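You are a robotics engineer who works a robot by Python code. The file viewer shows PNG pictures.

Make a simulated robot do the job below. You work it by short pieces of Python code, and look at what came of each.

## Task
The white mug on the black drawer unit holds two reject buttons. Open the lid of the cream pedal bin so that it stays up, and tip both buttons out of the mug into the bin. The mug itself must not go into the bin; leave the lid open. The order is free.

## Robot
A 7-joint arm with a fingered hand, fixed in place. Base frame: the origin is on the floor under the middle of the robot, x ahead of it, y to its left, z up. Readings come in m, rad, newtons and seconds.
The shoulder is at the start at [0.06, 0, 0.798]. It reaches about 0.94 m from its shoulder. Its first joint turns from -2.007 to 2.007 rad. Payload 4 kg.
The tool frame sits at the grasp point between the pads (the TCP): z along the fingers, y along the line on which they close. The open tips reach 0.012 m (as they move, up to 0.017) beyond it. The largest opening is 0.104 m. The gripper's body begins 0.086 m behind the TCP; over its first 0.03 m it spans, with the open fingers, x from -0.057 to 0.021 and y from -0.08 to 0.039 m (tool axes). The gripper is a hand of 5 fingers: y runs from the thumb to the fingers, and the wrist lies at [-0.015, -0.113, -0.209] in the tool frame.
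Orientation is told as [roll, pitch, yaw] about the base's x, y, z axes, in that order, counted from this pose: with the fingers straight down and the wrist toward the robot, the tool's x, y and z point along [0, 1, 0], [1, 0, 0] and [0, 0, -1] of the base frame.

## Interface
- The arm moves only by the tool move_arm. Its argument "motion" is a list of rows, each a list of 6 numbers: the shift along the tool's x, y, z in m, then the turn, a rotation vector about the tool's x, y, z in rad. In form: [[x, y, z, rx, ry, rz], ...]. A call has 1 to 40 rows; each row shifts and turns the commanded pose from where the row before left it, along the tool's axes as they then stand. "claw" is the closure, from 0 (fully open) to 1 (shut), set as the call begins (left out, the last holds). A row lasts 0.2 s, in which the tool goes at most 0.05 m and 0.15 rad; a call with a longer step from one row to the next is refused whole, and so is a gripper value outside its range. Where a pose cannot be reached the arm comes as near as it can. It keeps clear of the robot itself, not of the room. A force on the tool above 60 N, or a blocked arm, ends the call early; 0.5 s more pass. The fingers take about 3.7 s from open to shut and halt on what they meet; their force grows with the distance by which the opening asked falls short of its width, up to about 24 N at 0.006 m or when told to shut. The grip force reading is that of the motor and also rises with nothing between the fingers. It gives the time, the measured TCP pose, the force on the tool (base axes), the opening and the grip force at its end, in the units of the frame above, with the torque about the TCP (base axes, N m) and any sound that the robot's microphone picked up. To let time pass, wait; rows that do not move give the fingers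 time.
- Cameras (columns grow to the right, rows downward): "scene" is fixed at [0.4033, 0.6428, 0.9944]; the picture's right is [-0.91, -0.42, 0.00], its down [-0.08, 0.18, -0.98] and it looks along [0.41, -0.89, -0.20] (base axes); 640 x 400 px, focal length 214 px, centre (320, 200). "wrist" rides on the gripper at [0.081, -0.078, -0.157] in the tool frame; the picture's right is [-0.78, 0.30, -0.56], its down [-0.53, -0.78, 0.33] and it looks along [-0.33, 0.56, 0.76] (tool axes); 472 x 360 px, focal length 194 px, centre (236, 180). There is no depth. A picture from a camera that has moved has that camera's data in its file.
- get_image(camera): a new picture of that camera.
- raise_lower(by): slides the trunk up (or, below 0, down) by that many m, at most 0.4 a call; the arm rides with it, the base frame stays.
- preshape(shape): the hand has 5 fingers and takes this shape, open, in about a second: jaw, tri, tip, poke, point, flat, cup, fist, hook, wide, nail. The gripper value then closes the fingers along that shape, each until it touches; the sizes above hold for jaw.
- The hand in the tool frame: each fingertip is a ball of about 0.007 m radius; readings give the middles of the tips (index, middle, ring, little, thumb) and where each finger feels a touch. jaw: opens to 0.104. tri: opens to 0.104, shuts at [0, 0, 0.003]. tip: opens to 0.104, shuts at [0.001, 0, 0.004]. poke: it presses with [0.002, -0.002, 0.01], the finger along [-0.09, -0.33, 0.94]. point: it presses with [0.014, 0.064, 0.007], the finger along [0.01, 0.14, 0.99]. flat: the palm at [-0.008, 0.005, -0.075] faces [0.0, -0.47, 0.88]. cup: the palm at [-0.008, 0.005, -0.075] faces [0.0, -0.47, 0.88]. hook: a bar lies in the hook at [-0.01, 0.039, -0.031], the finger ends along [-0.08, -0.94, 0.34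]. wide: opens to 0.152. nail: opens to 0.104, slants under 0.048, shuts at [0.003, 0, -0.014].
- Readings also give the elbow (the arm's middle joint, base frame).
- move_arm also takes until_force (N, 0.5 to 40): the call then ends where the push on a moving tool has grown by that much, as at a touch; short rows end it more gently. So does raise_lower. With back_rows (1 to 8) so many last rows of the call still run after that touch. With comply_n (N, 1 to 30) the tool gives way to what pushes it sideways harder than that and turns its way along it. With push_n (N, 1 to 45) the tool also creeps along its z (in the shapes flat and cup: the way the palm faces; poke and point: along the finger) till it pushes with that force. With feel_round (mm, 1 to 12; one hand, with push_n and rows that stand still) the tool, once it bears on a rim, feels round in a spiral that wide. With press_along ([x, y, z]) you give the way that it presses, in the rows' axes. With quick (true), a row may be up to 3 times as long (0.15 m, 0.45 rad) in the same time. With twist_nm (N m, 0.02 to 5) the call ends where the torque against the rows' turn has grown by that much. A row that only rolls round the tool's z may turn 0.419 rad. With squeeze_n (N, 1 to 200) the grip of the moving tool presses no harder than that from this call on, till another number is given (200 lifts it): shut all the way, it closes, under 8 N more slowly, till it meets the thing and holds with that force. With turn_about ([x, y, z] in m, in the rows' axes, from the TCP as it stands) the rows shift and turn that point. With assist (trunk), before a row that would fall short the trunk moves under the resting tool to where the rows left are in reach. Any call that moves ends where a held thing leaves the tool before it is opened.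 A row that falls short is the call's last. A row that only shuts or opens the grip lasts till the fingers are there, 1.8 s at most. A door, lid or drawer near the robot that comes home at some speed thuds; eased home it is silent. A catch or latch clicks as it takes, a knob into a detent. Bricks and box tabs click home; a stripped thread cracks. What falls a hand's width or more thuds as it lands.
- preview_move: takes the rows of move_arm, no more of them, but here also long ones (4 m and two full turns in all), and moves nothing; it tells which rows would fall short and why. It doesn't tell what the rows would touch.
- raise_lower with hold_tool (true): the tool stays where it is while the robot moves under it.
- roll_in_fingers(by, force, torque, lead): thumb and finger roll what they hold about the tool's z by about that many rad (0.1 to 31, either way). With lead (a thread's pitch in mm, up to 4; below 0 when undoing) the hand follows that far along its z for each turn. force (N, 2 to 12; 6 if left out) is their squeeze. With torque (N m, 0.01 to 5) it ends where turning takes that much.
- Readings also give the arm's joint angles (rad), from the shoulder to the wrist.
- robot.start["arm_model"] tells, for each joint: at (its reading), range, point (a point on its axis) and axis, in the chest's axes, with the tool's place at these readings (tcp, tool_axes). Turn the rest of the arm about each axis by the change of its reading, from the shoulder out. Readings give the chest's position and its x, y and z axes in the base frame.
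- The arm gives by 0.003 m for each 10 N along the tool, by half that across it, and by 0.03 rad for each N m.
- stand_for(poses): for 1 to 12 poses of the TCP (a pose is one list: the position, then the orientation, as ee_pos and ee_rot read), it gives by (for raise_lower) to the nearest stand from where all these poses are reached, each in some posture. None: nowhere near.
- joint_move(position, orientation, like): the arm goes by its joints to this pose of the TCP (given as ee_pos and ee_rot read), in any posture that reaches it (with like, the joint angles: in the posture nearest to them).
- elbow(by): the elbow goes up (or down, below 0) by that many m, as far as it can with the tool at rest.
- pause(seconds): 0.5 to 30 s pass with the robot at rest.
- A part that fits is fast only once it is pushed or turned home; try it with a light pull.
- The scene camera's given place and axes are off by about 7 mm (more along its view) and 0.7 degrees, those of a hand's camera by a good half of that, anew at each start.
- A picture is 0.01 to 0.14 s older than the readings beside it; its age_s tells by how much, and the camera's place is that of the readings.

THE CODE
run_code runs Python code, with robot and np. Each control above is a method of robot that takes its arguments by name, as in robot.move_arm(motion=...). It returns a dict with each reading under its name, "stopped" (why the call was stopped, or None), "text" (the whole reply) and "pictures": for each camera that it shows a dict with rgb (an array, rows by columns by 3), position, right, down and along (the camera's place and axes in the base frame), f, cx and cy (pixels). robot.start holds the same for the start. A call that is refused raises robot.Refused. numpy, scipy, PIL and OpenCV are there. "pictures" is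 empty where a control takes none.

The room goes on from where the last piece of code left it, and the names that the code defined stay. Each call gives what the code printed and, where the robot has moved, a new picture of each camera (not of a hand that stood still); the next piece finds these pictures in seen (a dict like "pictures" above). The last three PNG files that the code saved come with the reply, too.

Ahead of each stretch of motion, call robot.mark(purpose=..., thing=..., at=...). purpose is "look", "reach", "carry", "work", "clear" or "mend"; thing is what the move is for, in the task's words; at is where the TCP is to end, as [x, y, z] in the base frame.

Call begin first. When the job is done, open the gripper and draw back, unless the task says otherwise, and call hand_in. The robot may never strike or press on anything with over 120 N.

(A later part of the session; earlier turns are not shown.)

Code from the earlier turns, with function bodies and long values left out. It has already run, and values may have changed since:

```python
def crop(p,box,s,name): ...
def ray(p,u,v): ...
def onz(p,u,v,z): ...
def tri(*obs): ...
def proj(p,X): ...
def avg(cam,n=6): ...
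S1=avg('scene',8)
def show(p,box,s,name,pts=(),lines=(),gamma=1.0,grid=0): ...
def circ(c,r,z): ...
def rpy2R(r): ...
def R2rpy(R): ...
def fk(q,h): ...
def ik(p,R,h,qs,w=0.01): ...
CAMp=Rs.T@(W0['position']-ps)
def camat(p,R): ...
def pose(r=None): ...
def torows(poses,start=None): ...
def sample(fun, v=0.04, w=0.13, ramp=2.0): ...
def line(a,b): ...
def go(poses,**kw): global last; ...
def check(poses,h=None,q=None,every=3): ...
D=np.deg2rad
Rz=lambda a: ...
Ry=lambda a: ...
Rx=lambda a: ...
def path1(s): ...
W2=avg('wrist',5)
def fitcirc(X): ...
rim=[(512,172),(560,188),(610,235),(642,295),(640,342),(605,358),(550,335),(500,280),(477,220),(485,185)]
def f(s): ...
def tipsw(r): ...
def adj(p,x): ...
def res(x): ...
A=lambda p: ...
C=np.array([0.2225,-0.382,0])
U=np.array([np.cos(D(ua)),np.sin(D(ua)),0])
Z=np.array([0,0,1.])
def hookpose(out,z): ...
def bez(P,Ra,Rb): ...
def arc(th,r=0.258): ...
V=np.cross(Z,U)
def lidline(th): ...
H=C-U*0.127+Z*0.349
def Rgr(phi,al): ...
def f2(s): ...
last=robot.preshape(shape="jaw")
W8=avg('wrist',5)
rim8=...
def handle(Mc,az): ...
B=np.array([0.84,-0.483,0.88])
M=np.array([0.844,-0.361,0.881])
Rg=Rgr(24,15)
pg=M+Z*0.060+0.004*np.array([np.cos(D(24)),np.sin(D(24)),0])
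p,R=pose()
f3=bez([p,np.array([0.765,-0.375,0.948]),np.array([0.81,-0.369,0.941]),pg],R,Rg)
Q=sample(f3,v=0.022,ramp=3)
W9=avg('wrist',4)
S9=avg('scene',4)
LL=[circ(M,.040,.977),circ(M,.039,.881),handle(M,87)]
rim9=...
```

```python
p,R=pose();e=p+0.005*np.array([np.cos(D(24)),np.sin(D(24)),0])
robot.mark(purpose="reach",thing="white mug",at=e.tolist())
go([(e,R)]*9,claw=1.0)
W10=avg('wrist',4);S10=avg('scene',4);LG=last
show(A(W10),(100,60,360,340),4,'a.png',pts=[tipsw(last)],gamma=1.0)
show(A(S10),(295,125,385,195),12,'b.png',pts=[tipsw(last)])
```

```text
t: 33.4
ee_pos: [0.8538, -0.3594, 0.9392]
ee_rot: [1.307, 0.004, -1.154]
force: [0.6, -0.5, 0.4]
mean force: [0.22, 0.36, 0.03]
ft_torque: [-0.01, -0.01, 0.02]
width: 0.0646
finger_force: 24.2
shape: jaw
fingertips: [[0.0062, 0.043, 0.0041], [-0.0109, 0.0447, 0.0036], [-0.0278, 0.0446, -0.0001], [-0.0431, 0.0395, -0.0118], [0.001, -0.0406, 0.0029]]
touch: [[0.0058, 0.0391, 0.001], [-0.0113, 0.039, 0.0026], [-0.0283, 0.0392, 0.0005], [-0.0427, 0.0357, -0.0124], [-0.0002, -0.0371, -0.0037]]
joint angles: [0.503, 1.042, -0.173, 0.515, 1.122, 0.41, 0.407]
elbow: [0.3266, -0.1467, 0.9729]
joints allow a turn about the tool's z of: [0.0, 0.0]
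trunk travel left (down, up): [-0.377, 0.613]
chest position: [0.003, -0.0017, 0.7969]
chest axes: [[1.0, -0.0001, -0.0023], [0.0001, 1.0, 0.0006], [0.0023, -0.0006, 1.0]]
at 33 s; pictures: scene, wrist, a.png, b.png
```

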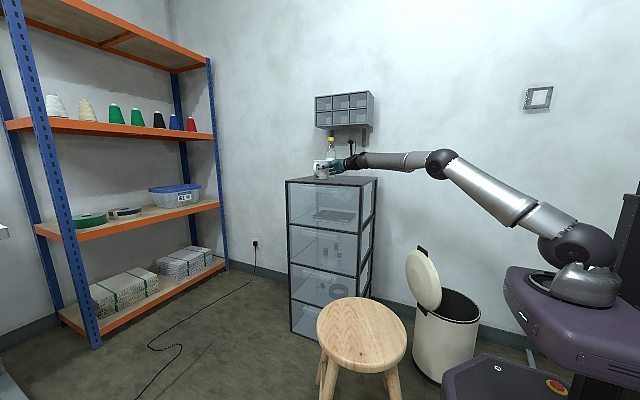

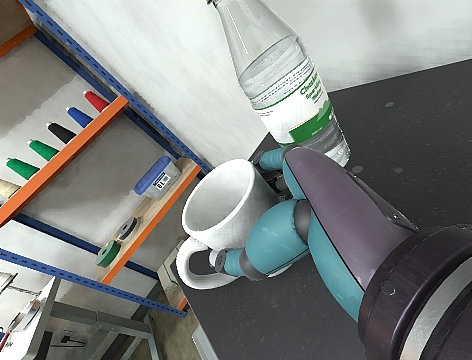

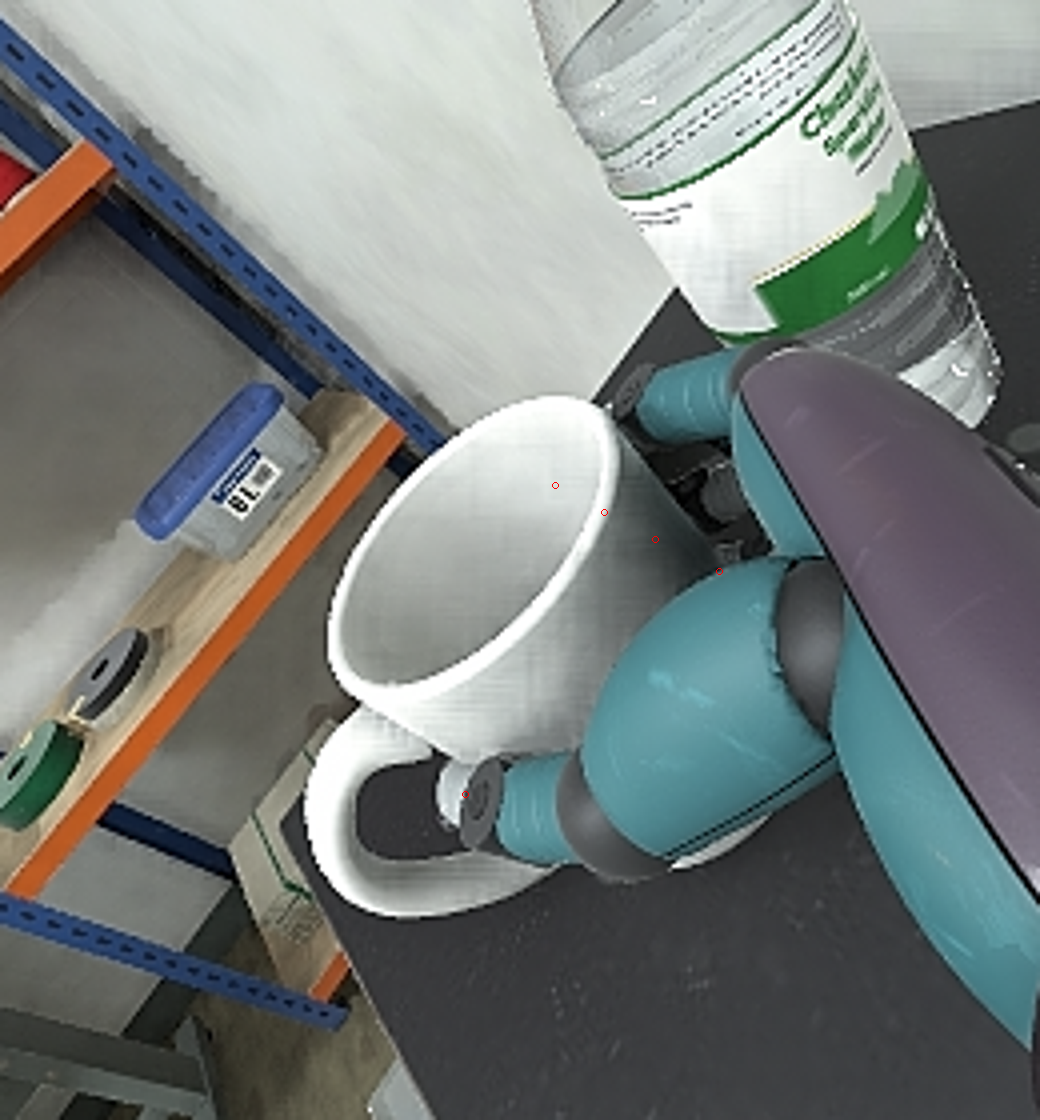

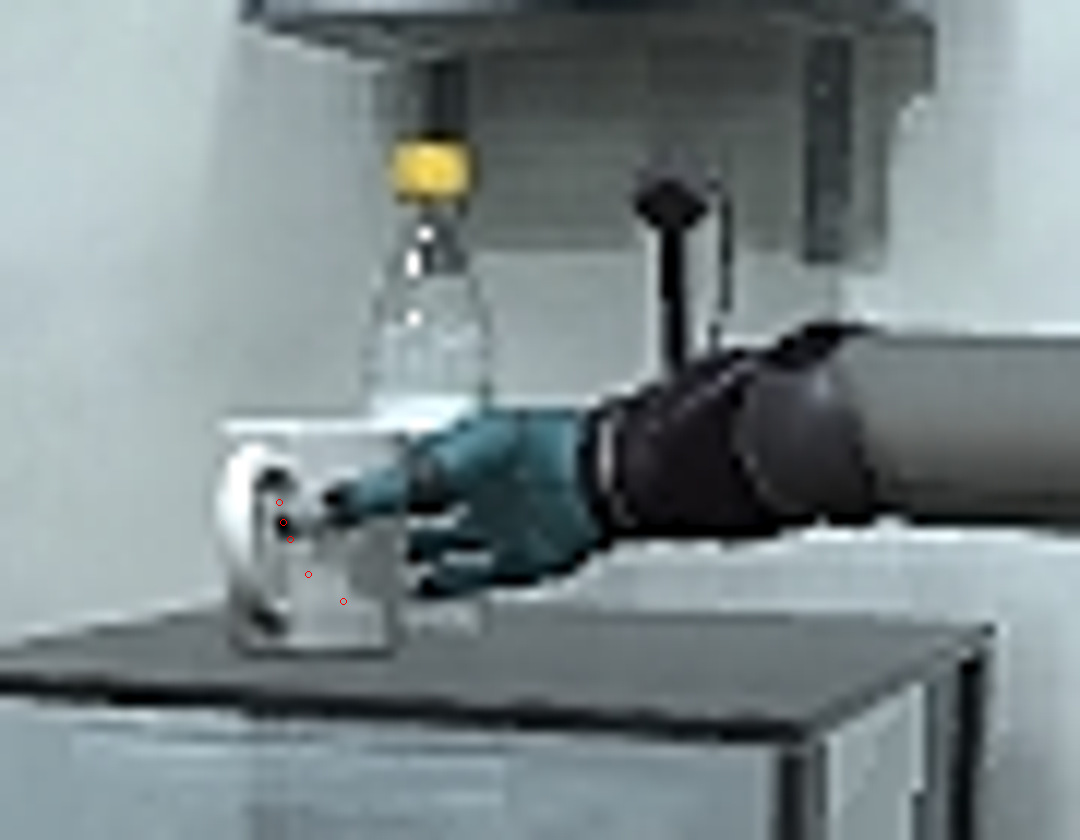

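```python
pG,RG=pose(LG);Mg=np.array([0.846,-0.3625,0.881])
mugpts=np.vstack([circ(Mg,.04,z)[::5] for z in(.881,.93,.976)]+[handle(Mg,90)+np.array([0,.007,0])])
mugT=(mugpts-pG)@RG;axT=RG.T@Z;rimT=(circ(Mg,.04,.976)-pG)@RG
def Rp(psi,tau):return Rz(psi)@Ry(tau)@Rz(4)@RG
def lid_d(X):
    a=U*np.cos(D(95))+Z*np.sin(D(95));n=np.cross(a,V);d=np.atleast_2d(X)-(H+a*0.135);h=d@n;r=np.linalg.norm(d-np.outer(h,n),axis=1)
    return np.hypot(h,np.maximum(r-0.135,0))
def clear(Q,every=2):
    q=np.array(last['joint angles'])
    for i,(p,R) in enumerate(Q):
        q,e=ik(p,R,0.797,q);J=fk(q,0.797)[2];X=p+mugT@R.T
        arm=np.vstack([np.linspace(J[3],J[5],8),np.linspace(J[5],p,6)]);cam=p+R@CAMp
        if i%every==0 or i==len(Q)-1:print(i,p.round(3),'tilt',round(np.degrees(np.arccos(np.clip((R@axT)[2],-1,1)))),q.round(2),round(e,3),'lid',lid_d(X).min().round(3),(lid_d(arm).min()-.055).round(3),lid_d(cam).round(2),'miny',(arm[:,1].min()-.055).round(2),cam[1].round(2),'mug z,xmax',X[:,2].min().round(3),X[:,0].max().round(2))
psi=-62;dr=np.array([np.cos(D(psi)),np.sin(D(psi)),0])
pP=C-0.035*dr+0.008*U+Z*0.49
from scipy.interpolate import PchipInterpolator,CubicSpline
WP=np.array([[*pG,-4,0],[pG[0]-0.006,pG[1]+0.002,pG[2]+0.025,-4,0],[0.78,-0.355,0.985,-8,0],[0.62,-0.38,0.985,-18,2],[0.47,-0.42,0.93,-32,10],[0.30,-0.44,0.78,-50,28],[0.215,-0.40,0.62,-60,46],[*pP,psi,60]])
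def spl(WP):
    t=np.r_[0,np.cumsum(np.linalg.norm(np.diff(WP[:,:3],axis=0),axis=1)+0.001*np.abs(np.diff(WP[:,4])))];t/=t[-1];c=PchipInterpolator(t,WP)
    return lambda s:(c(s)[:3],Rp(*c(s)[3:]))
QC=sample(spl(WP),v=0.035,w=0.1,ramp=4)
WT=np.array([[*pP,psi,60],[*(C-0.04*dr+0.006*U+Z*0.445),psi,90],[*(C-0.04*dr+0.006*U+Z*0.44),psi,110],[*(C-0.032*dr+0.006*U+Z*0.44),psi,135]])
QT=sample(spl(WT),v=0.02,w=0.08)
print(len(QC),len(QT));clear(QC+QT)
print(robot.preview_move(motion=torows(QC[1::2]+QT[::2]+QT[-1:]))['text'])
```

```text
33 19
0 [ 0.853 -0.359  0.946] tilt 0 [ 0.49  1.06 -0.21  0.47  1.09  0.43  0.47] 0.0 lid 0.509 0.319 [0.56] miny -0.41 -0.34 mug z,xmax 0.888 0.89
2 [ 0.836 -0.356  0.973] tilt 0 [ 0.49  0.97 -0.21  0.56  1.09  0.44  0.47] 0.0 lid 0.512 0.344 [0.57] miny -0.41 -0.34 mug z,xmax 0.915 0.87
4 [ 0.777 -0.355  0.985] tilt 0 [ 0.55  0.72 -0.07  0.95  1.21  0.3   0.2 ] 0.0 lid 0.474 0.379 [0.56] miny -0.41 -0.33 mug z,xmax 0.927 0.81
6 [ 0.709 -0.362  0.985] tilt 0 [ 0.68  0.54  0.07  1.24  1.42  0.22 -0.1 ] 0.0 lid 0.428 0.373 [0.53] miny -0.42 -0.32 mug z,xmax 0.927 0.74
8 [ 0.643 -0.375  0.985] tilt 2 [ 0.77  0.39  0.09  1.44  1.59  0.21 -0.27] 0.0 lid 0.387 0.364 [0.51] miny -0.43 -0.33 mug z,xmax 0.926 0.68
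10 [ 0.578 -0.391  0.979] tilt 3 [ 0.83  0.27  0.05  1.6   1.64  0.21 -0.31] 0.0 lid 0.351 0.35 [0.5] miny -0.45 -0.33 mug z,xmax 0.919 0.61
12 [ 0.517 -0.409  0.955] tilt 7 [ 0.87  0.19  0.01  1.73  1.62  0.2  -0.3 ] 0.0 lid 0.31 0.32 [0.48] miny -0.46 -0.34 mug z,xmax 0.893 0.55
14 [ 0.458 -0.422  0.924] tilt 11 [ 0.91  0.13 -0.04  1.85  1.56  0.17 -0.25] 0.0 lid 0.271 0.279 [0.45] miny -0.48 -0.35 mug z,xmax 0.86 0.5
16 [ 0.403 -0.43   0.885] tilt 16 [ 0.94  0.09 -0.09  1.95  1.46  0.14 -0.17] 0.0 lid 0.228 0.235 [0.43] miny -0.49 -0.35 mug z,xmax 0.821 0.44
18 [ 0.353 -0.437  0.841] tilt 21 [ 0.97  0.08 -0.14  2.04  1.38  0.12 -0.11] 0.0 lid 0.184 0.195 [0.4] miny -0.49 -0.36 mug z,xmax 0.775 0.4
20 [ 0.308 -0.44   0.79 ] tilt 27 [ 1.    0.12 -0.18  2.11  1.35  0.09 -0.09] 0.0 lid 0.148 0.16 [0.36] miny -0.49 -0.37 mug z,xmax 0.724 0.36
22 [ 0.268 -0.434  0.735] tilt 33 [ 1.06  0.18 -0.16  2.17  1.44  0.05 -0.17] 0.001 lid 0.127 0.133 [0.33] miny -0.49 -0.38 mug z,xmax 0.669 0.32
24 [ 0.235 -0.418  0.678] tilt 40 [ 0.86  0.27 -0.43  2.23  1.87  0.09 -0.57] 0.001 lid 0.103 0.116 [0.29] miny -0.47 -0.38 mug z,xmax 0.613 0.29
26 [ 0.214 -0.399  0.617] tilt 46 [ 0.75  0.44 -0.57  2.26  2.05  0.16 -0.67] 0.0 lid 0.091 0.111 [0.25] miny -0.45 -0.38 mug z,xmax 0.554 0.28
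28 [ 0.204 -0.379  0.553] tilt 53 [ 0.73  0.63 -0.58  2.26  2.14  0.22 -0.68] 0.0 lid 0.084 0.104 [0.2] miny -0.43 -0.38 mug z,xmax 0.493 0.27
30 [ 0.2   -0.362  0.509] tilt 58 [ 0.73  0.77 -0.55  2.24  2.18  0.24 -0.67] 0.0 lid 0.075 0.095 [0.17] miny -0.42 -0.38 mug z,xmax 0.451 0.26
32 [ 0.199 -0.355  0.49 ] tilt 60 [ 0.73  0.83 -0.53  2.22  2.2   0.25 -0.67] 0.0 lid 0.07 0.09 [0.16] miny -0.41 -0.38 mug z,xmax 0.433 0.26
34 [ 0.199 -0.353  0.474] tilt 64 [ 0.86  0.83 -0.38  2.17  2.1   0.13 -0.62] 0.0 lid 0.068 0.087 [0.16] miny -0.41 -0.39 mug z,xmax 0.419 0.27
36 [ 0.199 -0.351  0.459] tilt 73 [ 1.24  0.83  0.06  2.06  2.2  -0.25 -0.9 ] 0.0 lid 0.066 0.085 [0.15] miny -0.41 -0.41 mug z,xmax 0.411 0.27
38 [ 0.199 -0.35   0.45 ] tilt 82 [ 1.37  0.9   0.22  1.93  2.34 -0.51 -1.1 ] 0.0 lid 0.065 0.084 [0.15] miny -0.41 -0.43 mug z,xmax 0.41 0.27
40 [ 0.199 -0.35   0.445] tilt 91 [ 1.42  0.98  0.3   1.8   2.44 -0.73 -1.24] 0.0 lid 0.065 0.083 [0.15] miny -0.44 -0.45 mug z,xmax 0.412 0.27
42 [ 0.199 -0.35   0.442] tilt 99 [ 1.42  1.06  0.33  1.66  2.51 -0.94 -1.33] 0.0 lid 0.065 0.083 [0.15] miny -0.47 -0.47 mug z,xmax 0.404 0.27
44 [ 0.199 -0.35   0.44 ] tilt 108 [ 1.4   1.15  0.34  1.51  2.56 -1.15 -1.41] 0.0 lid 0.065 0.083 [0.15] miny -0.5 -0.49 mug z,xmax 0.398 0.27
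46 [ 0.199 -0.351  0.44 ] tilt 117 [ 1.38  1.24  0.34  1.35  2.59 -1.35 -1.48] 0.0 lid 0.065 0.083 [0.15] miny -0.53 -0.5 mug z,xmax 0.394 0.27
48 [ 0.2   -0.353  0.44 ] tilt 126 [ 1.35  1.35  0.33  1.17  2.62 -1.56 -1.54] 0.0 lid 0.065 0.083 [0.15] miny -0.56 -0.51 mug z,xmax 0.392 0.27
50 [ 0.202 -0.356  0.44 ] tilt 134 [ 1.31  1.45  0.32  1.01  2.63 -1.73 -1.6 ] 0.0 lid 0.065 0.083 [0.15] miny -0.58 -0.52 mug z,xmax 0.391 0.27
51 [ 0.202 -0.357  0.44 ] tilt 135 [ 1.31  1.47  0.32  0.97  2.63 -1.77 -1.61] 0.0 lid 0.065 0.083 [0.15] miny -0.58 -0.52 mug z,xmax 0.391 0.27
every row is in reach
fingertips at the last pose, as now bent (base frame): [[0.165, -0.364, 0.417], [0.159, -0.358, 0.431], [0.151, -0.355, 0.447], [0.151, -0.359, 0.466], [0.241, -0.352, 0.45]]
at 33 s; pictures: scene, wrist
```

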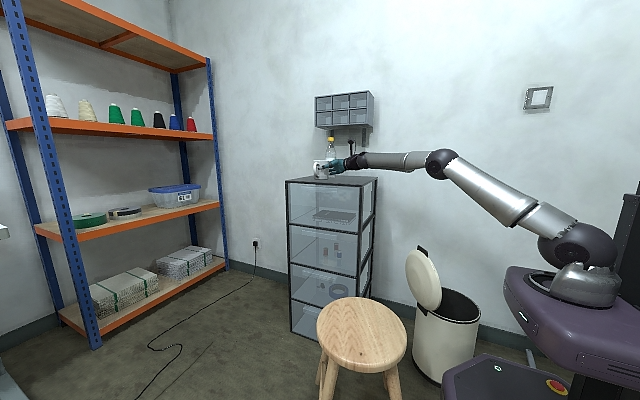

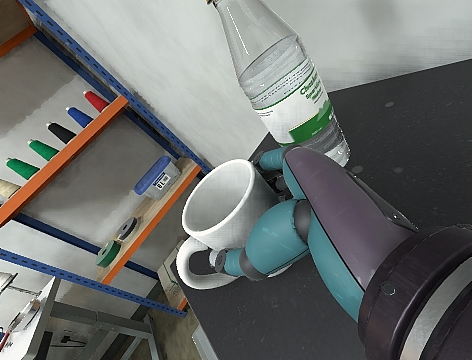

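```python
def Rp(psi,tau):return Rz(psi)@Ry(tau)@Rz(30)@RG
psi=-64;dr=np.array([np.cos(D(psi)),np.sin(D(psi)),0])
pP=C-0.035*dr+0.002*U+Z*0.49
WP=np.array([[*pG,-30,0],[pG[0]-0.006,pG[1]+0.002,pG[2]+0.025,-30,0],[0.78,-0.355,0.985,-31,0],[0.62,-0.38,0.985,-36,2],[0.47,-0.42,0.93,-45,10],[0.30,-0.44,0.78,-57,28],[0.22,-0.40,0.62,-63,46],[*pP,psi,60]])
QC=sample(spl(WP),v=0.035,w=0.1,ramp=4)
WT=np.array([[*pP,psi,60],[*(C-0.04*dr+Z*0.445),psi,90],[*(C-0.04*dr+Z*0.44),psi,110],[*(C-0.032*dr+Z*0.44),psi,135]])
QT=sample(spl(WT),v=0.02,w=0.08)
print(len(QC),len(QT));clear(QC+QT,3)
print(robot.preview_move(motion=torows(QC[1::2]+QT[::2]+QT[-1:]))['text'])
```

```text
33 19
0 [ 0.853 -0.359  0.946] tilt 0 [ 0.49  1.06 -0.21  0.47  1.09  0.43  0.47] 0.0 lid 0.509 0.319 [0.56] miny -0.41 -0.34 mug z,xmax 0.888 0.89
3 [ 0.811 -0.355  0.981] tilt 0 [ 0.52  0.86 -0.14  0.72  1.15  0.41  0.33] 0.0 lid 0.497 0.364 [0.57] miny -0.41 -0.34 mug z,xmax 0.923 0.84
6 [ 0.71  -0.362  0.985] tilt 0 [ 0.7   0.57  0.05  1.19  1.41  0.36 -0.1 ] 0.0 lid 0.428 0.372 [0.53] miny -0.42 -0.34 mug z,xmax 0.927 0.74
9 [ 0.61  -0.382  0.985] tilt 2 [ 0.84  0.37  0.04  1.46  1.52  0.43 -0.23] 0.0 lid 0.37 0.358 [0.5] miny -0.44 -0.35 mug z,xmax 0.925 0.64
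12 [ 0.517 -0.409  0.955] tilt 7 [ 0.94  0.26 -0.03  1.65  1.51  0.5  -0.24] 0.0 lid 0.31 0.32 [0.48] miny -0.46 -0.37 mug z,xmax 0.893 0.55
15 [ 0.43  -0.426  0.906] tilt 13 [ 1.03  0.19 -0.11  1.81  1.46  0.56 -0.23] 0.0 lid 0.252 0.258 [0.44] miny -0.48 -0.39 mug z,xmax 0.842 0.47
18 [ 0.353 -0.437  0.841] tilt 21 [ 1.12  0.2  -0.19  1.94  1.41  0.61 -0.24] 0.0 lid 0.186 0.195 [0.41] miny -0.49 -0.4 mug z,xmax 0.775 0.39
21 [ 0.288 -0.439  0.763] tilt 30 [ 1.19  0.28 -0.25  2.02  1.38  0.63 -0.27] 0.0 lid 0.136 0.145 [0.37] miny -0.49 -0.42 mug z,xmax 0.696 0.33
24 [ 0.239 -0.418  0.678] tilt 40 [ 1.25  0.4  -0.28  2.1   1.4   0.62 -0.34] 0.0 lid 0.118 0.113 [0.32] miny -0.47 -0.42 mug z,xmax 0.611 0.28
27 [ 0.214 -0.388  0.584] tilt 50 [ 1.29  0.6  -0.27  2.13  1.47  0.58 -0.43] 0.0 lid 0.097 0.103 [0.27] miny -0.44 -0.42 mug z,xmax 0.521 0.26
30 [ 0.206 -0.359  0.509] tilt 58 [ 1.29  0.79 -0.24  2.11  1.55  0.53 -0.5 ] 0.0 lid 0.082 0.088 [0.23] miny -0.41 -0.41 mug z,xmax 0.449 0.25
33 [ 0.205 -0.351  0.484] tilt 61 [ 1.28  0.86 -0.23  2.09  1.55  0.52 -0.49] 0.0 lid 0.076 0.081 [0.22] miny -0.41 -0.41 mug z,xmax 0.426 0.25
36 [ 0.205 -0.347  0.459] tilt 73 [ 1.13  0.96 -0.38  1.95  1.22  0.63 -0.03] 0.0 lid 0.074 0.078 [0.21] miny -0.42 -0.44 mug z,xmax 0.409 0.26
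39 [ 0.205 -0.346  0.447] tilt 86 [ 1.    1.08 -0.51  1.78  0.98  0.86  0.33] 0.0 lid 0.073 0.076 [0.21] miny -0.47 -0.47 mug z,xmax 0.409 0.26
42 [ 0.205 -0.346  0.442] tilt 99 [ 0.96  1.21 -0.57  1.59  0.83  1.11  0.57] 0.0 lid 0.074 0.076 [0.21] miny -0.51 -0.5 mug z,xmax 0.402 0.27
45 [ 0.205 -0.346  0.44 ] tilt 113 [ 0.97  1.33 -0.6   1.38  0.72  1.37  0.74] 0.0 lid 0.074 0.076 [0.21] miny -0.55 -0.52 mug z,xmax 0.394 0.27
48 [ 0.207 -0.349  0.44 ] tilt 126 [ 1.01  1.47 -0.6   1.14  0.65  1.64  0.88] 0.0 lid 0.075 0.076 [0.21] miny -0.59 -0.54 mug z,xmax 0.391 0.27
51 [ 0.208 -0.353  0.44 ] tilt 135 [ 1.05  1.57 -0.6   0.96  0.61  1.83  0.97] 0.0 lid 0.076 0.076 [0.21] miny -0.61 -0.54 mug z,xmax 0.39 0.28
every row is in reach
fingertips at the last pose, as now bent (base frame): [[0.181, -0.345, 0.408], [0.172, -0.337, 0.421], [0.162, -0.333, 0.434], [0.154, -0.339, 0.452], [0.242, -0.364, 0.46]]
at 33 s; pictures: scene, wrist
```

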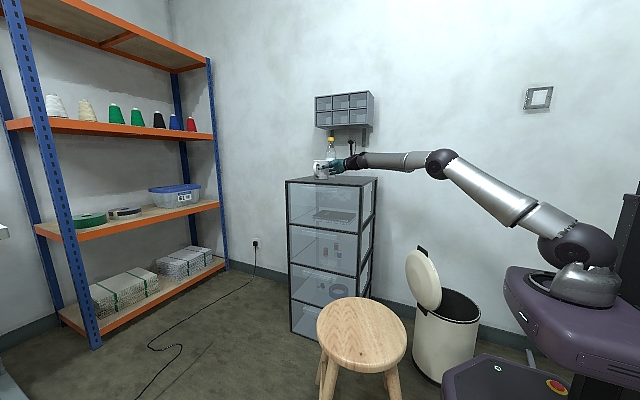

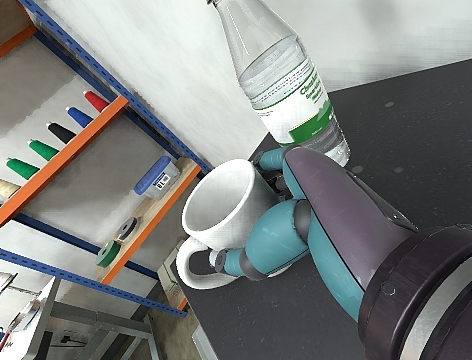

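```python
psi=-50;dr=np.array([np.cos(D(psi)),np.sin(D(psi)),0])
pP=C+np.array([-0.022,0.030,0.49])
robot.mark(purpose="carry",thing="white mug",at=pP.tolist())
WP=np.array([[*pG,-30,0],[pG[0]-0.006,pG[1]+0.003,pG[2]+0.025,-30,0],[0.78,-0.352,0.985,-30,0],[0.74,-0.356,0.987,-30,0]])
go(sample(spl(WP),v=0.03,w=0.1,ramp=3))
W11=avg('wrist',3);S11=avg('scene',3)
show(W11,(100,60,360,340),4,'a.png')
show(S11,(295,115,405,195),10,'b.png')
```

```text
t: 35.6
ee_pos: [0.7405, -0.3555, 0.9857]
ee_rot: [1.311, 0.001, -1.15]
force: [-0.7, -0.4, -2.2]
ft_torque: [-0.01, -0.01, -0.02]
width: 0.063
finger_force: 24.3
shape: jaw
fingertips: [[0.0058, 0.0423, 0.0032], [-0.0103, 0.0424, 0.0048], [-0.0278, 0.0446, -0.0001], [-0.043, 0.0415, -0.0129], [-0.0009, -0.0411, 0.0029]]
touch: [[0.0064, 0.0382, 0.0014], [-0.0102, 0.0384, 0.0033], [-0.0275, 0.0403, -0.0013], [-0.0431, 0.0362, -0.0119], [-0.0009, -0.0365, -0.0043]]
joint angles: [0.665, 0.644, 0.035, 1.068, 1.351, 0.394, -0.028]
elbow: [0.225, -0.1324, 1.0727]
joints allow a turn about the tool's z of: [0.0, 0.0]
trunk travel left (down, up): [-0.377, 0.613]
chest position: [0.0027, -0.0017, 0.7964]
chest axes: [[1.0, 0.0, -0.0018], [0.0, 1.0, 0.0006], [0.0018, -0.0006, 1.0]]
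at 36 s; pictures: scene, wrist, a.png, b.png
```

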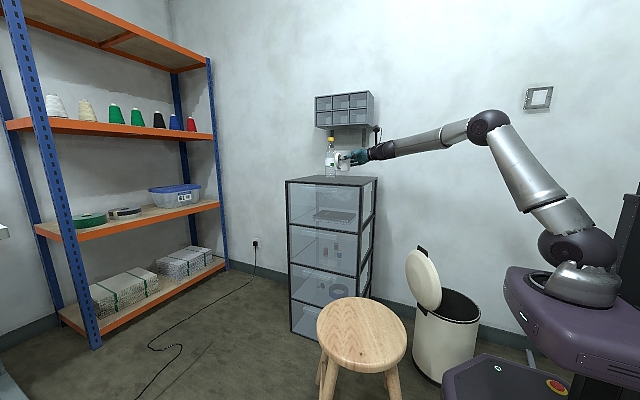

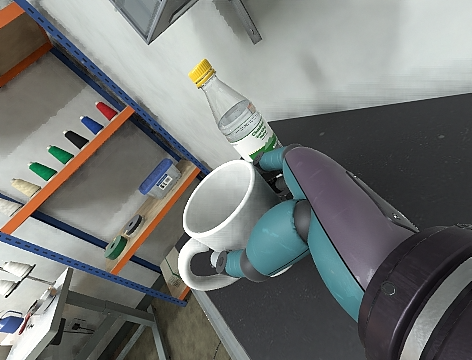

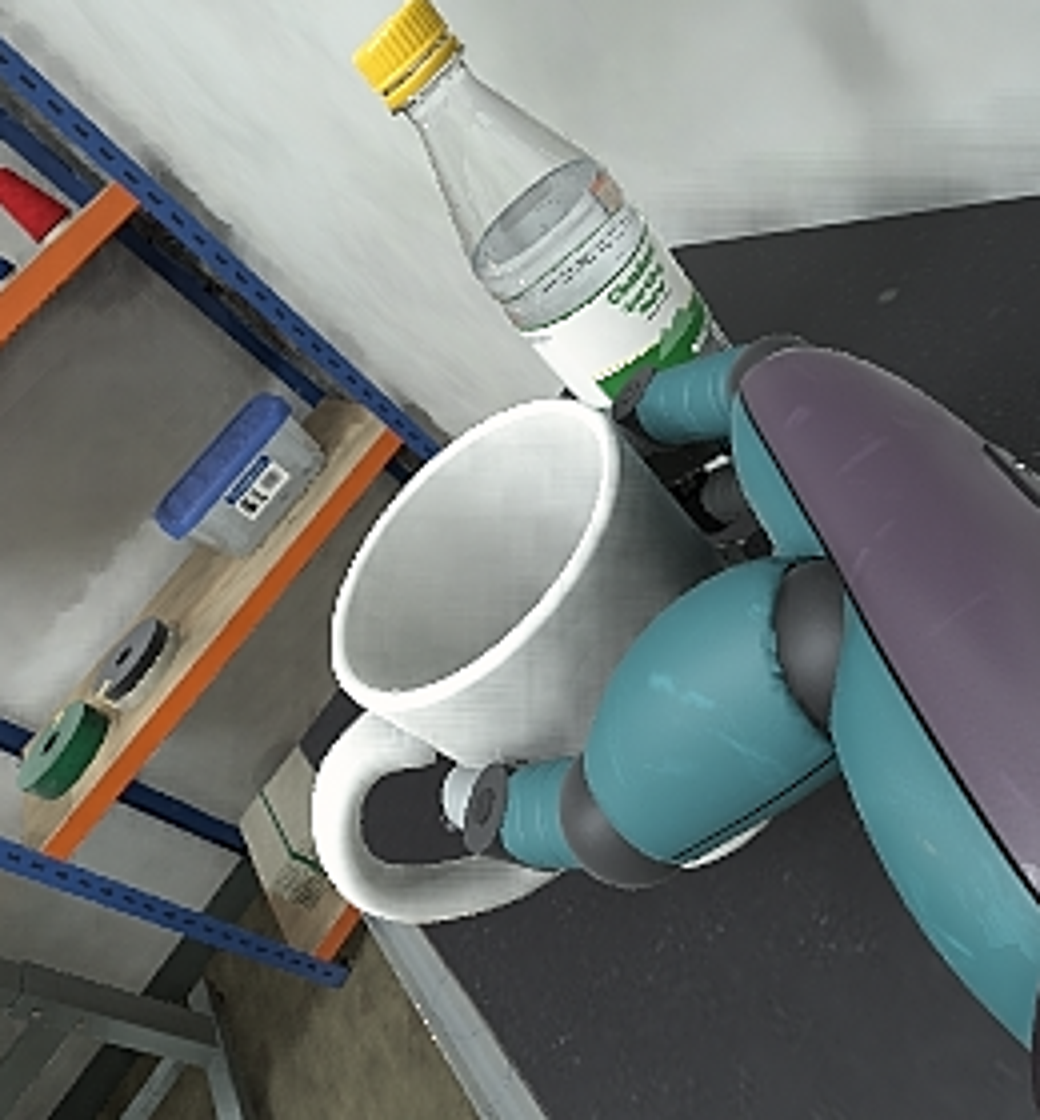

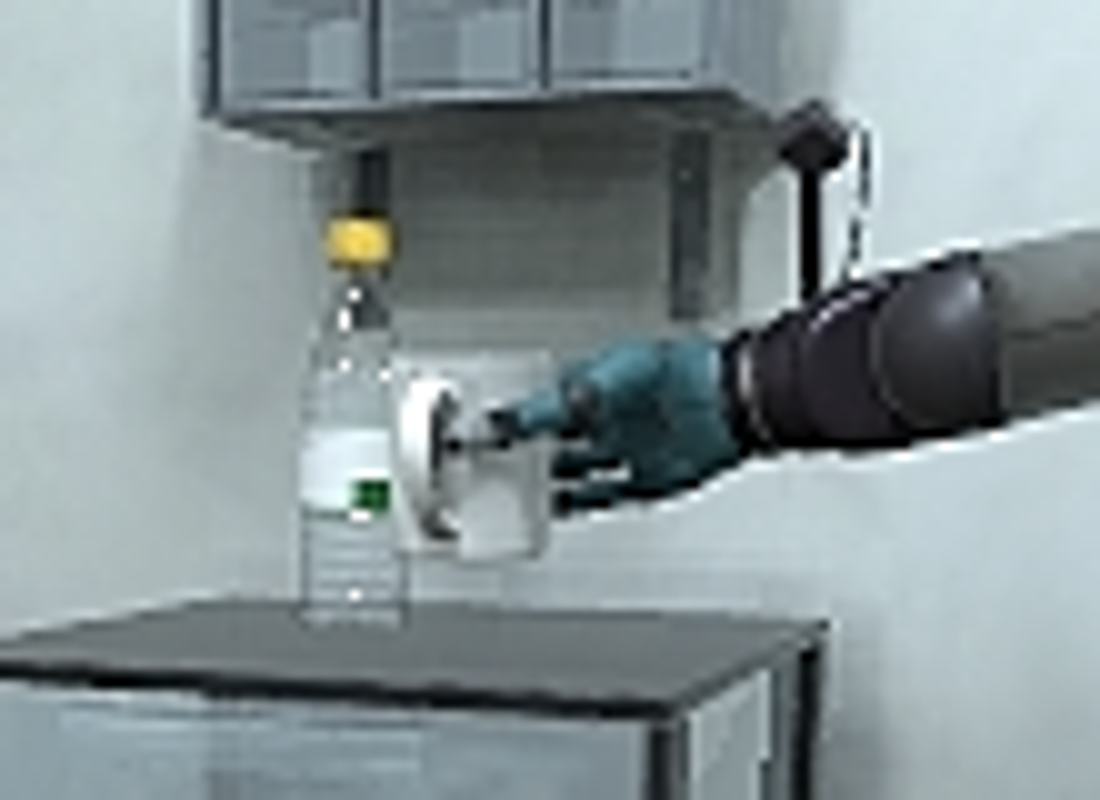

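```python
p,R=pose()
WP=np.array([[*p,-30,0],[0.62,-0.38,0.985,-33,2],[0.47,-0.42,0.93,-39,10],[0.30,-0.44,0.78,-47,28],[0.215,-0.40,0.62,-50,45],[*pP,psi,58]])
QC=sample(spl(WP),v=0.036,w=0.1,ramp=3)
clear(QC,4)
t=robot.preview_move(motion=torows(QC))['text'];print(t)
assert t.startswith('every row')
go(QC)
W12=avg('wrist',6);S12=avg('scene',3)
p,R=pose()
show(A(W12),(60,60,400,360),3,'a.png',lines=[circ(C,.121,.347),circ(C,.115,.01),p+rimT@R.T],gamma=0.6)
show(A(S12),(390,200,530,340),7,'b.png',lines=[circ(C,.121,.347),p+rimT@R.T])
```

```text
0 [ 0.732 -0.357  0.986] tilt 0 [ 0.68  0.63  0.04  1.09  1.36  0.39 -0.04] 0.0 lid 0.443 0.374 [0.54] miny -0.41 -0.34 mug z,xmax 0.927 0.76
4 [ 0.62  -0.38   0.985] tilt 2 [ 0.85  0.41  0.04  1.41  1.49  0.49 -0.21] 0.0 lid 0.375 0.36 [0.51] miny -0.44 -0.36 mug z,xmax 0.926 0.65
8 [ 0.492 -0.416  0.942] tilt 8 [ 1.01  0.28 -0.05  1.65  1.46  0.65 -0.24] 0.0 lid 0.293 0.304 [0.47] miny -0.47 -0.39 mug z,xmax 0.879 0.53
12 [ 0.377 -0.434  0.863] tilt 18 [ 1.15  0.25 -0.16  1.83  1.37  0.76 -0.26] 0.0 lid 0.205 0.214 [0.42] miny -0.49 -0.41 mug z,xmax 0.797 0.42
16 [ 0.284 -0.438  0.758] tilt 30 [ 1.26  0.36 -0.25  1.92  1.28  0.82 -0.32] 0.0 lid 0.137 0.143 [0.37] miny -0.49 -0.44 mug z,xmax 0.69 0.33
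20 [ 0.219 -0.405  0.638] tilt 43 [ 1.33  0.54 -0.29  2.02  1.27  0.77 -0.45] 0.0 lid 0.12 0.112 [0.3] miny -0.46 -0.43 mug z,xmax 0.572 0.26
24 [ 0.201 -0.362  0.514] tilt 56 [ 1.33  0.81 -0.25  2.03  1.35  0.64 -0.56] 0.0 lid 0.095 0.094 [0.23] miny -0.42 -0.42 mug z,xmax 0.453 0.25
26 [ 0.2   -0.352  0.49 ] tilt 58 [ 1.32  0.87 -0.24  2.02  1.37  0.61 -0.58] 0.0 lid 0.088 0.087 [0.22] miny -0.41 -0.41 mug z,xmax 0.43 0.25
every row is in reach
fingertips at the last pose, as now bent (base frame): [[0.198, -0.384, 0.463], [0.186, -0.376, 0.455], [0.17, -0.369, 0.45], [0.151, -0.364, 0.455], [0.207, -0.322, 0.518]]
t: 42.2
ee_pos: [0.1976, -0.3535, 0.4913]
ee_rot: [0.549, 0.758, -1.815]
force: [0.7, -0.1, -3.2]
ft_torque: [-0.05, -0.04, -0.01]
width: 0.0634
finger_force: 23.9
shape: jaw
fingertips: [[0.0046, 0.0423, 0.0039], [-0.0103, 0.0424, 0.0048], [-0.0271, 0.0452, 0.0002], [-0.0434, 0.0397, -0.0134], [0.0, -0.041, 0.0028]]
touch: [[0.0048, 0.0394, 0.0011], [-0.0113, 0.0393, 0.003], [-0.0272, 0.0396, -0.0001], [-0.0435, 0.036, -0.0124], [-0.0001, -0.0375, -0.0042]]
joint angles: [1.333, 0.855, -0.236, 2.026, 1.358, 0.609, -0.578]
elbow: [0.1231, -0.2577, 1.0284]
joints allow a turn about the tool's z of: [3.142, -3.491]
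trunk travel left (down, up): [-0.377, 0.613]
chest position: [0.0006, 0.0001, 0.7971]
chest axes: [[1.0, 0.0, -0.0003], [0.0, 1.0, 0.0011], [0.0003, -0.0011, 1.0]]
at 42 s; pictures: scene, wrist, a.png, b.png
```

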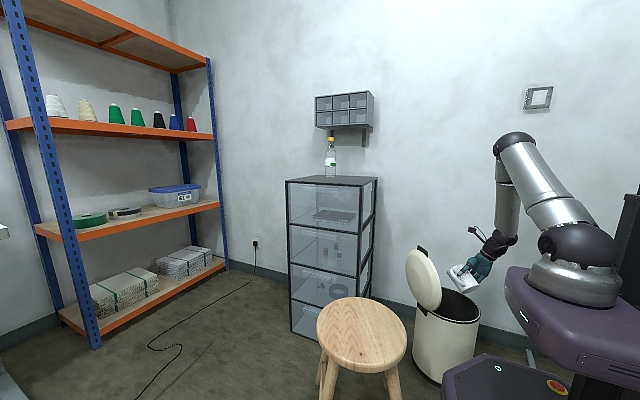

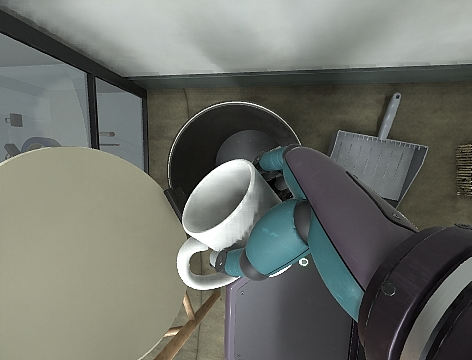

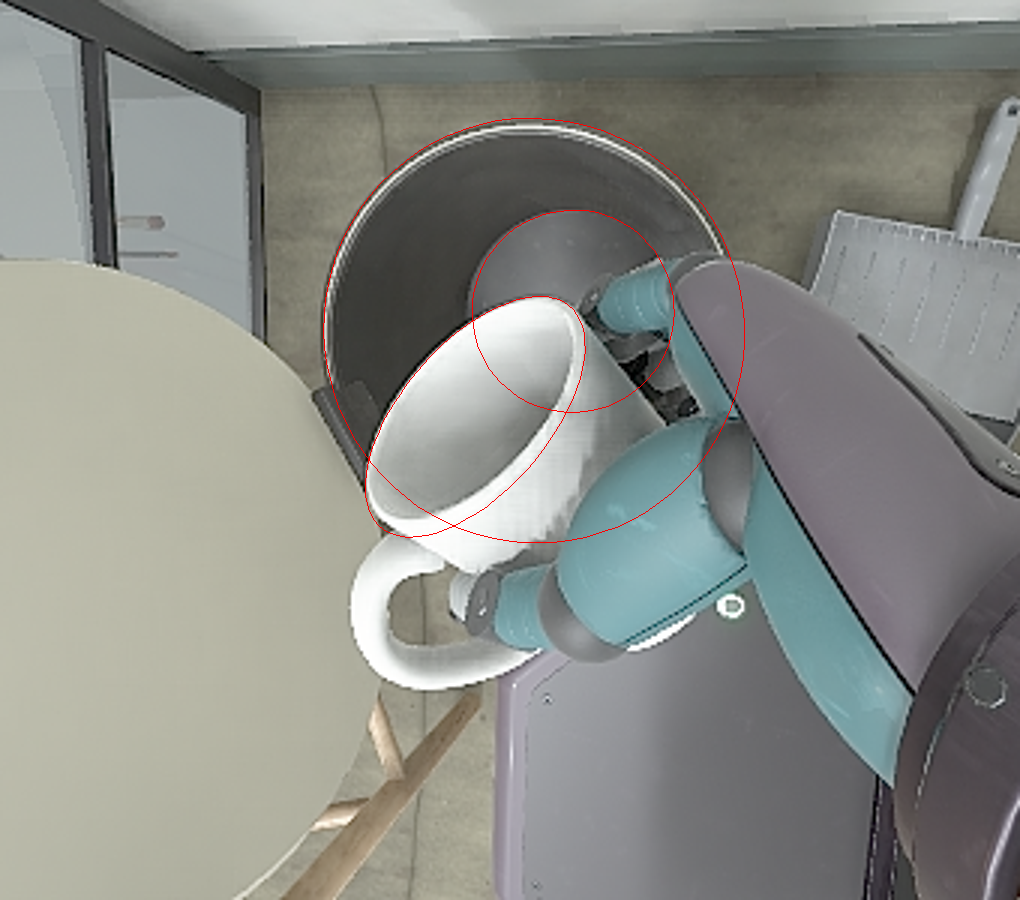

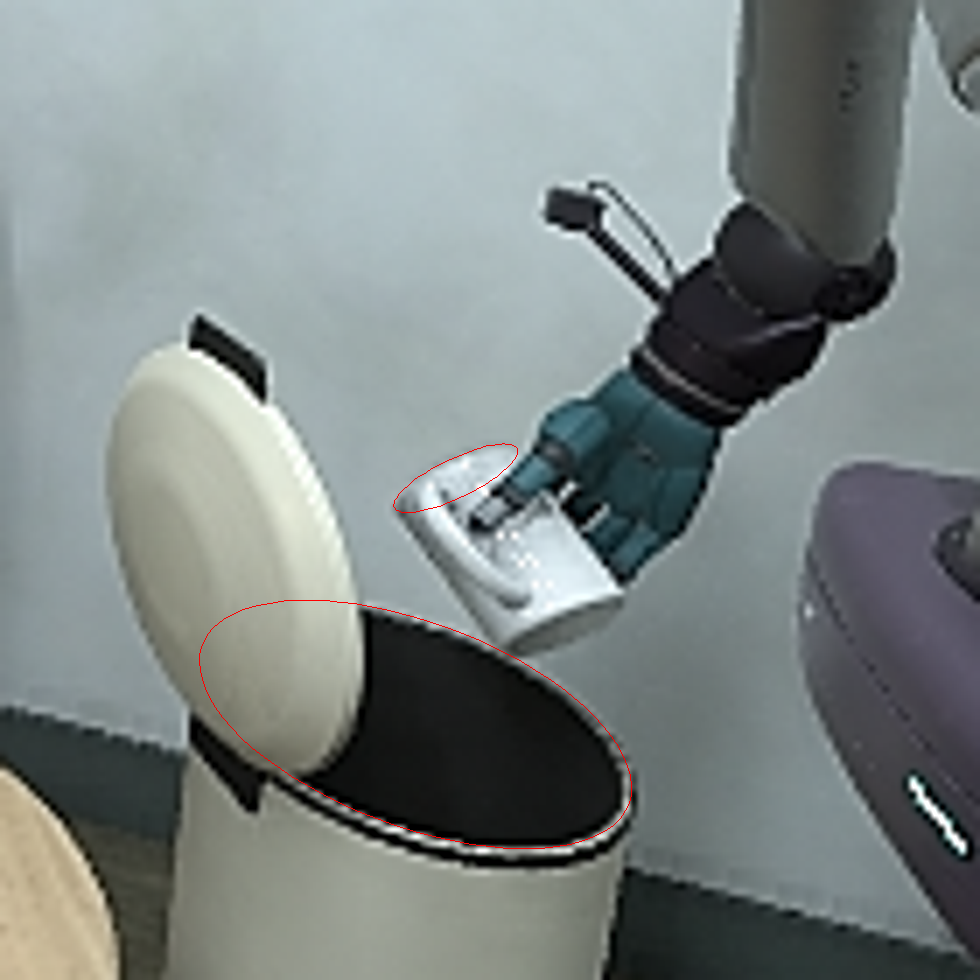

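```python
print('skirting foot',onz(A(W12),60+400/3,60+85/3,0),onz(A(W12),60+900/3,60+71/3,0))
p,R=pose()
o=C+np.array([-0.024,0.034,0])
WT=np.array([[*p,psi,58],[*(o+Z*0.445),psi,90],[*(o+Z*0.438),psi,110],[*(o+Z*0.438),psi,130]])
QT=sample(spl(WT),v=0.02,w=0.075);clear(QT,4)
t=robot.preview_move(motion=torows(QT))['text'];print(t)
assert t.startswith('every row') and onz(A(W12),60+400/3,60+85/3,0)[1]<-0.6
robot.mark(purpose="work",thing="buttons in the white mug",at=QT[-1][0].tolist())
go(QT+QT[-1:]*3)
W13=avg('wrist',6);S13=avg('scene',3)
show(A(W13),(60,60,400,360),3,'a.png',gamma=0.6)
show(A(S13),(390,200,530,340),7,'b.png')
```

```text
skirting foot [ 0.429  -0.6374  0.    ] [-0.1028 -0.6387  0.    ]
0 [ 0.198 -0.353  0.485] tilt 59 [ 1.32  0.88 -0.25  2.    1.33  0.61 -0.54] 0.0 lid 0.09 0.089 [0.22] miny -0.42 -0.42 mug z,xmax 0.426 0.24
4 [ 0.198 -0.349  0.457] tilt 75 [ 1.09  1.01 -0.43  1.84  1.04  0.74 -0.06] 0.0 lid 0.084 0.084 [0.2] miny -0.46 -0.45 mug z,xmax 0.409 0.25
8 [ 0.198 -0.348  0.444] tilt 92 [ 0.95  1.17 -0.57  1.63  0.82  1.    0.32] 0.0 lid 0.081 0.082 [0.19] miny -0.5 -0.48 mug z,xmax 0.409 0.25
12 [ 0.198 -0.348  0.438] tilt 109 [ 0.91  1.33 -0.63  1.38  0.67  1.3   0.56] 0.0 lid 0.078 0.082 [0.18] miny -0.55 -0.51 mug z,xmax 0.394 0.26
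16 [ 0.198 -0.348  0.438] tilt 126 [ 0.93  1.5  -0.65  1.11  0.56  1.63  0.74] 0.0 lid 0.076 0.082 [0.17] miny -0.59 -0.52 mug z,xmax 0.389 0.27
18 [ 0.198 -0.348  0.438] tilt 130 [ 0.94  1.54 -0.65  1.03  0.54  1.71  0.78] 0.0 lid 0.075 0.082 [0.17] miny -0.6 -0.52 mug z,xmax 0.388 0.27
every row is in reach
fingertips at the last pose, as now bent (base frame): [[0.17, -0.345, 0.408], [0.16, -0.339, 0.419], [0.149, -0.337, 0.431], [0.141, -0.343, 0.449], [0.233, -0.346, 0.463]]
t: 46.8
ee_pos: [0.199, -0.3468, 0.4377]
ee_rot: [-1.226, 0.661, 3.116]
force: [0.2, 0.4, -1.9]
mean force: [0.03, 0.08, -2.96]
ft_torque: [-0.04, -0.01, 0.01]
width: 0.0633
finger_force: 23.8
shape: jaw
fingertips: [[0.0051, 0.0427, 0.0038], [-0.0094, 0.0433, 0.004], [-0.0271, 0.0452, 0.0002], [-0.0432, 0.0411, -0.013], [0.0008, -0.0399, 0.0026]]
touch: [[0.0057, 0.0389, 0.0007], [-0.0096, 0.0395, 0.0034], [-0.0265, 0.0401, 0.0006], [-0.0416, 0.0358, -0.0113], [-0.0005, -0.0365, -0.0042]]
joint angles: [0.948, 1.525, -0.625, 1.038, 0.515, 1.705, 0.794]
elbow: [0.2627, -0.2842, 0.8122]
joints allow a turn about the tool's z of: [0.349, -2.967]
trunk travel left (down, up): [-0.377, 0.613]
chest position: [-0.0001, -0.0009, 0.7955]
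chest axes: [[1.0, 0.0, -0.001], [0.0, 1.0, 0.0014], [0.001, -0.0014, 1.0]]
heard: thud, thud
at 47 s; pictures: scene, wrist, a.png, b.png
```

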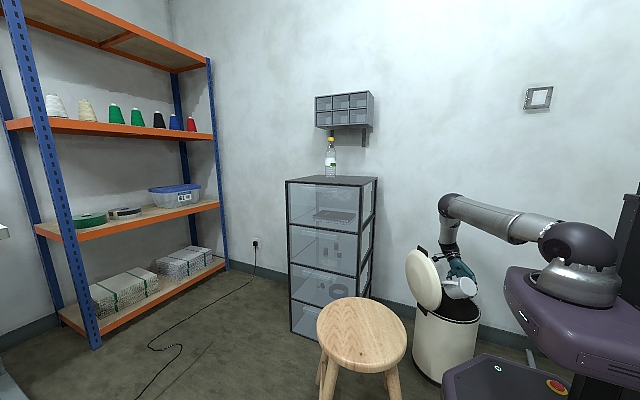

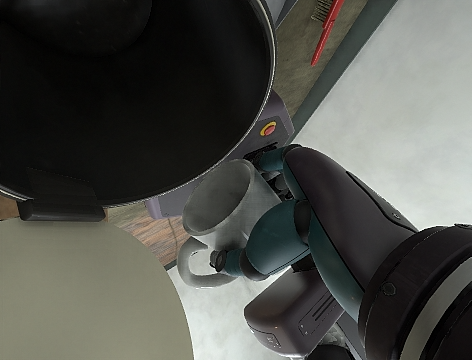

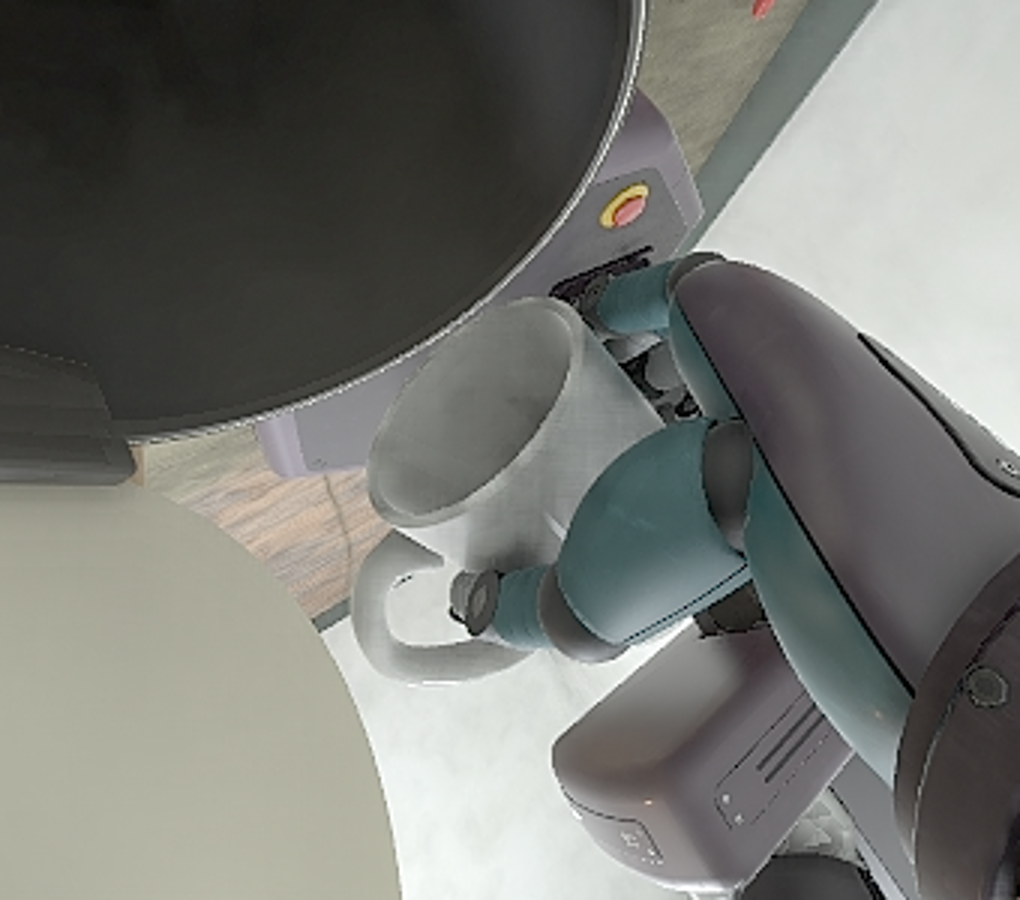

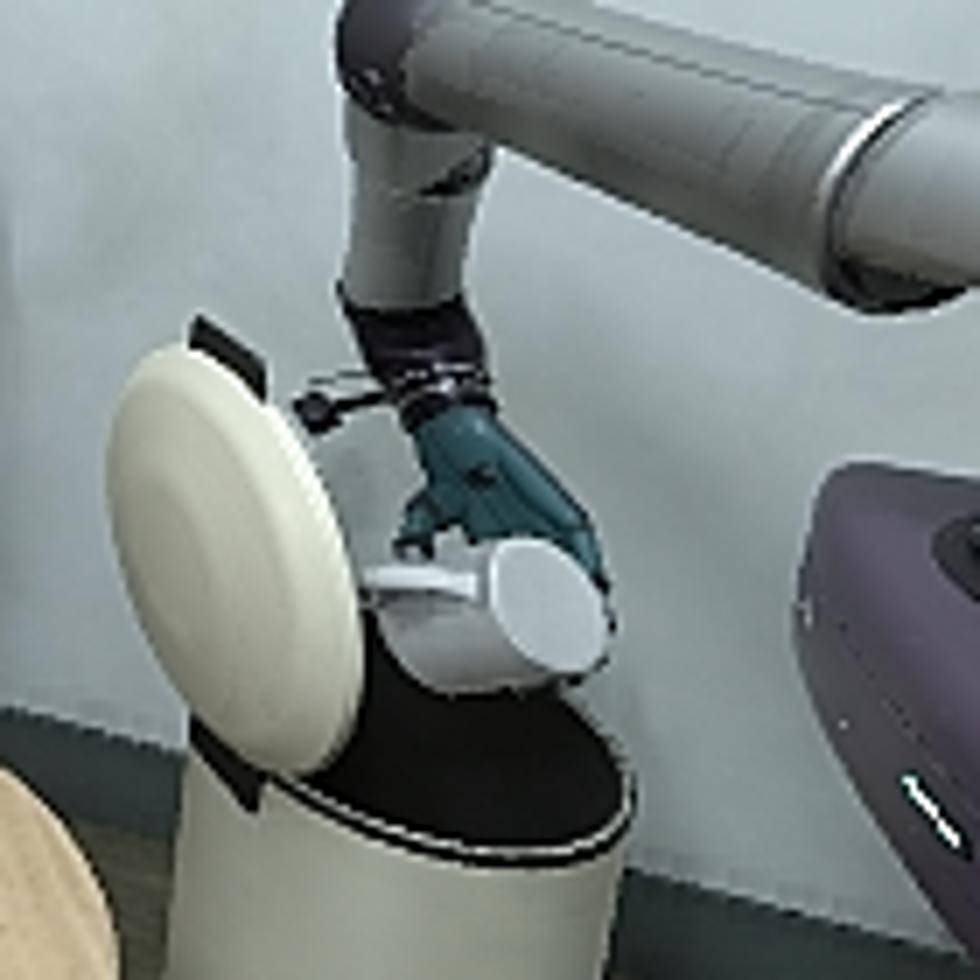

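```python
show(W13,(0,0,200,100),5,'c.png',gamma=0.45)
p,R=pose()
e=np.array([0.203,-0.355,0.47]);cm=camat(e,Rp(psi,95));print(cm['position'],proj(cm,circ(C,.115,.01)[::10]).round().tolist())
robot.mark(purpose="carry",thing="white mug",at=pG.tolist())
go(sample(spl(np.array([[*p,psi,130],[*e,psi,95]])),v=0.03,w=0.12,ramp=1))
W14=avg('wrist',10)
uv=proj(A(W14),C+Z*0.01)[0].astype(int)
show(A(W14),(uv[0]-70,max(uv[1]-70,0),uv[0]+70,uv[1]+70),7,'a.png',gamma=0.5)
```

```text
[ 0.2409 -0.4935  0.5974] [[141.0, 89.0], [161.0, 120.0], [191.0, 130.0], [217.0, 117.0], [228.0, 88.0], [214.0, 53.0], [179.0, 37.0], [146.0, 55.0]]
t: 48.7
ee_pos: [0.2039, -0.3551, 0.472]
ee_rot: [-0.418, 0.934, -2.575]
force: [-0.7, 0.1, -2.9]
ft_torque: [-0.04, 0.0, 0.01]
width: 0.0633
finger_force: 23.8
shape: jaw
fingertips: [[0.0051, 0.0427, 0.0038], [-0.0092, 0.0433, 0.0035], [-0.0271, 0.0452, 0.0002], [-0.0432, 0.0411, -0.013], [0.0008, -0.0399, 0.0026]]
touch: [[0.0058, 0.0388, 0.0008], [-0.0105, 0.0385, 0.0032], [-0.0266, 0.04, -0.0001], [-0.0423, 0.0359, -0.0113], [0.0001, -0.0376, -0.004]]
joint angles: [0.925, 1.131, -0.597, 1.595, 0.744, 1.101, 0.403]
elbow: [0.2445, -0.2522, 0.946]
joints allow a turn about the tool's z of: [1.396, -3.142]
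trunk travel left (down, up): [-0.377, 0.613]
chest position: [-0.0002, -0.0008, 0.7959]
chest axes: [[1.0, 0.0, -0.0008], [0.0, 1.0, 0.0012], [0.0008, -0.0012, 1.0]]
at 49 s; pictures: scene, wrist, c.png, a.png
```

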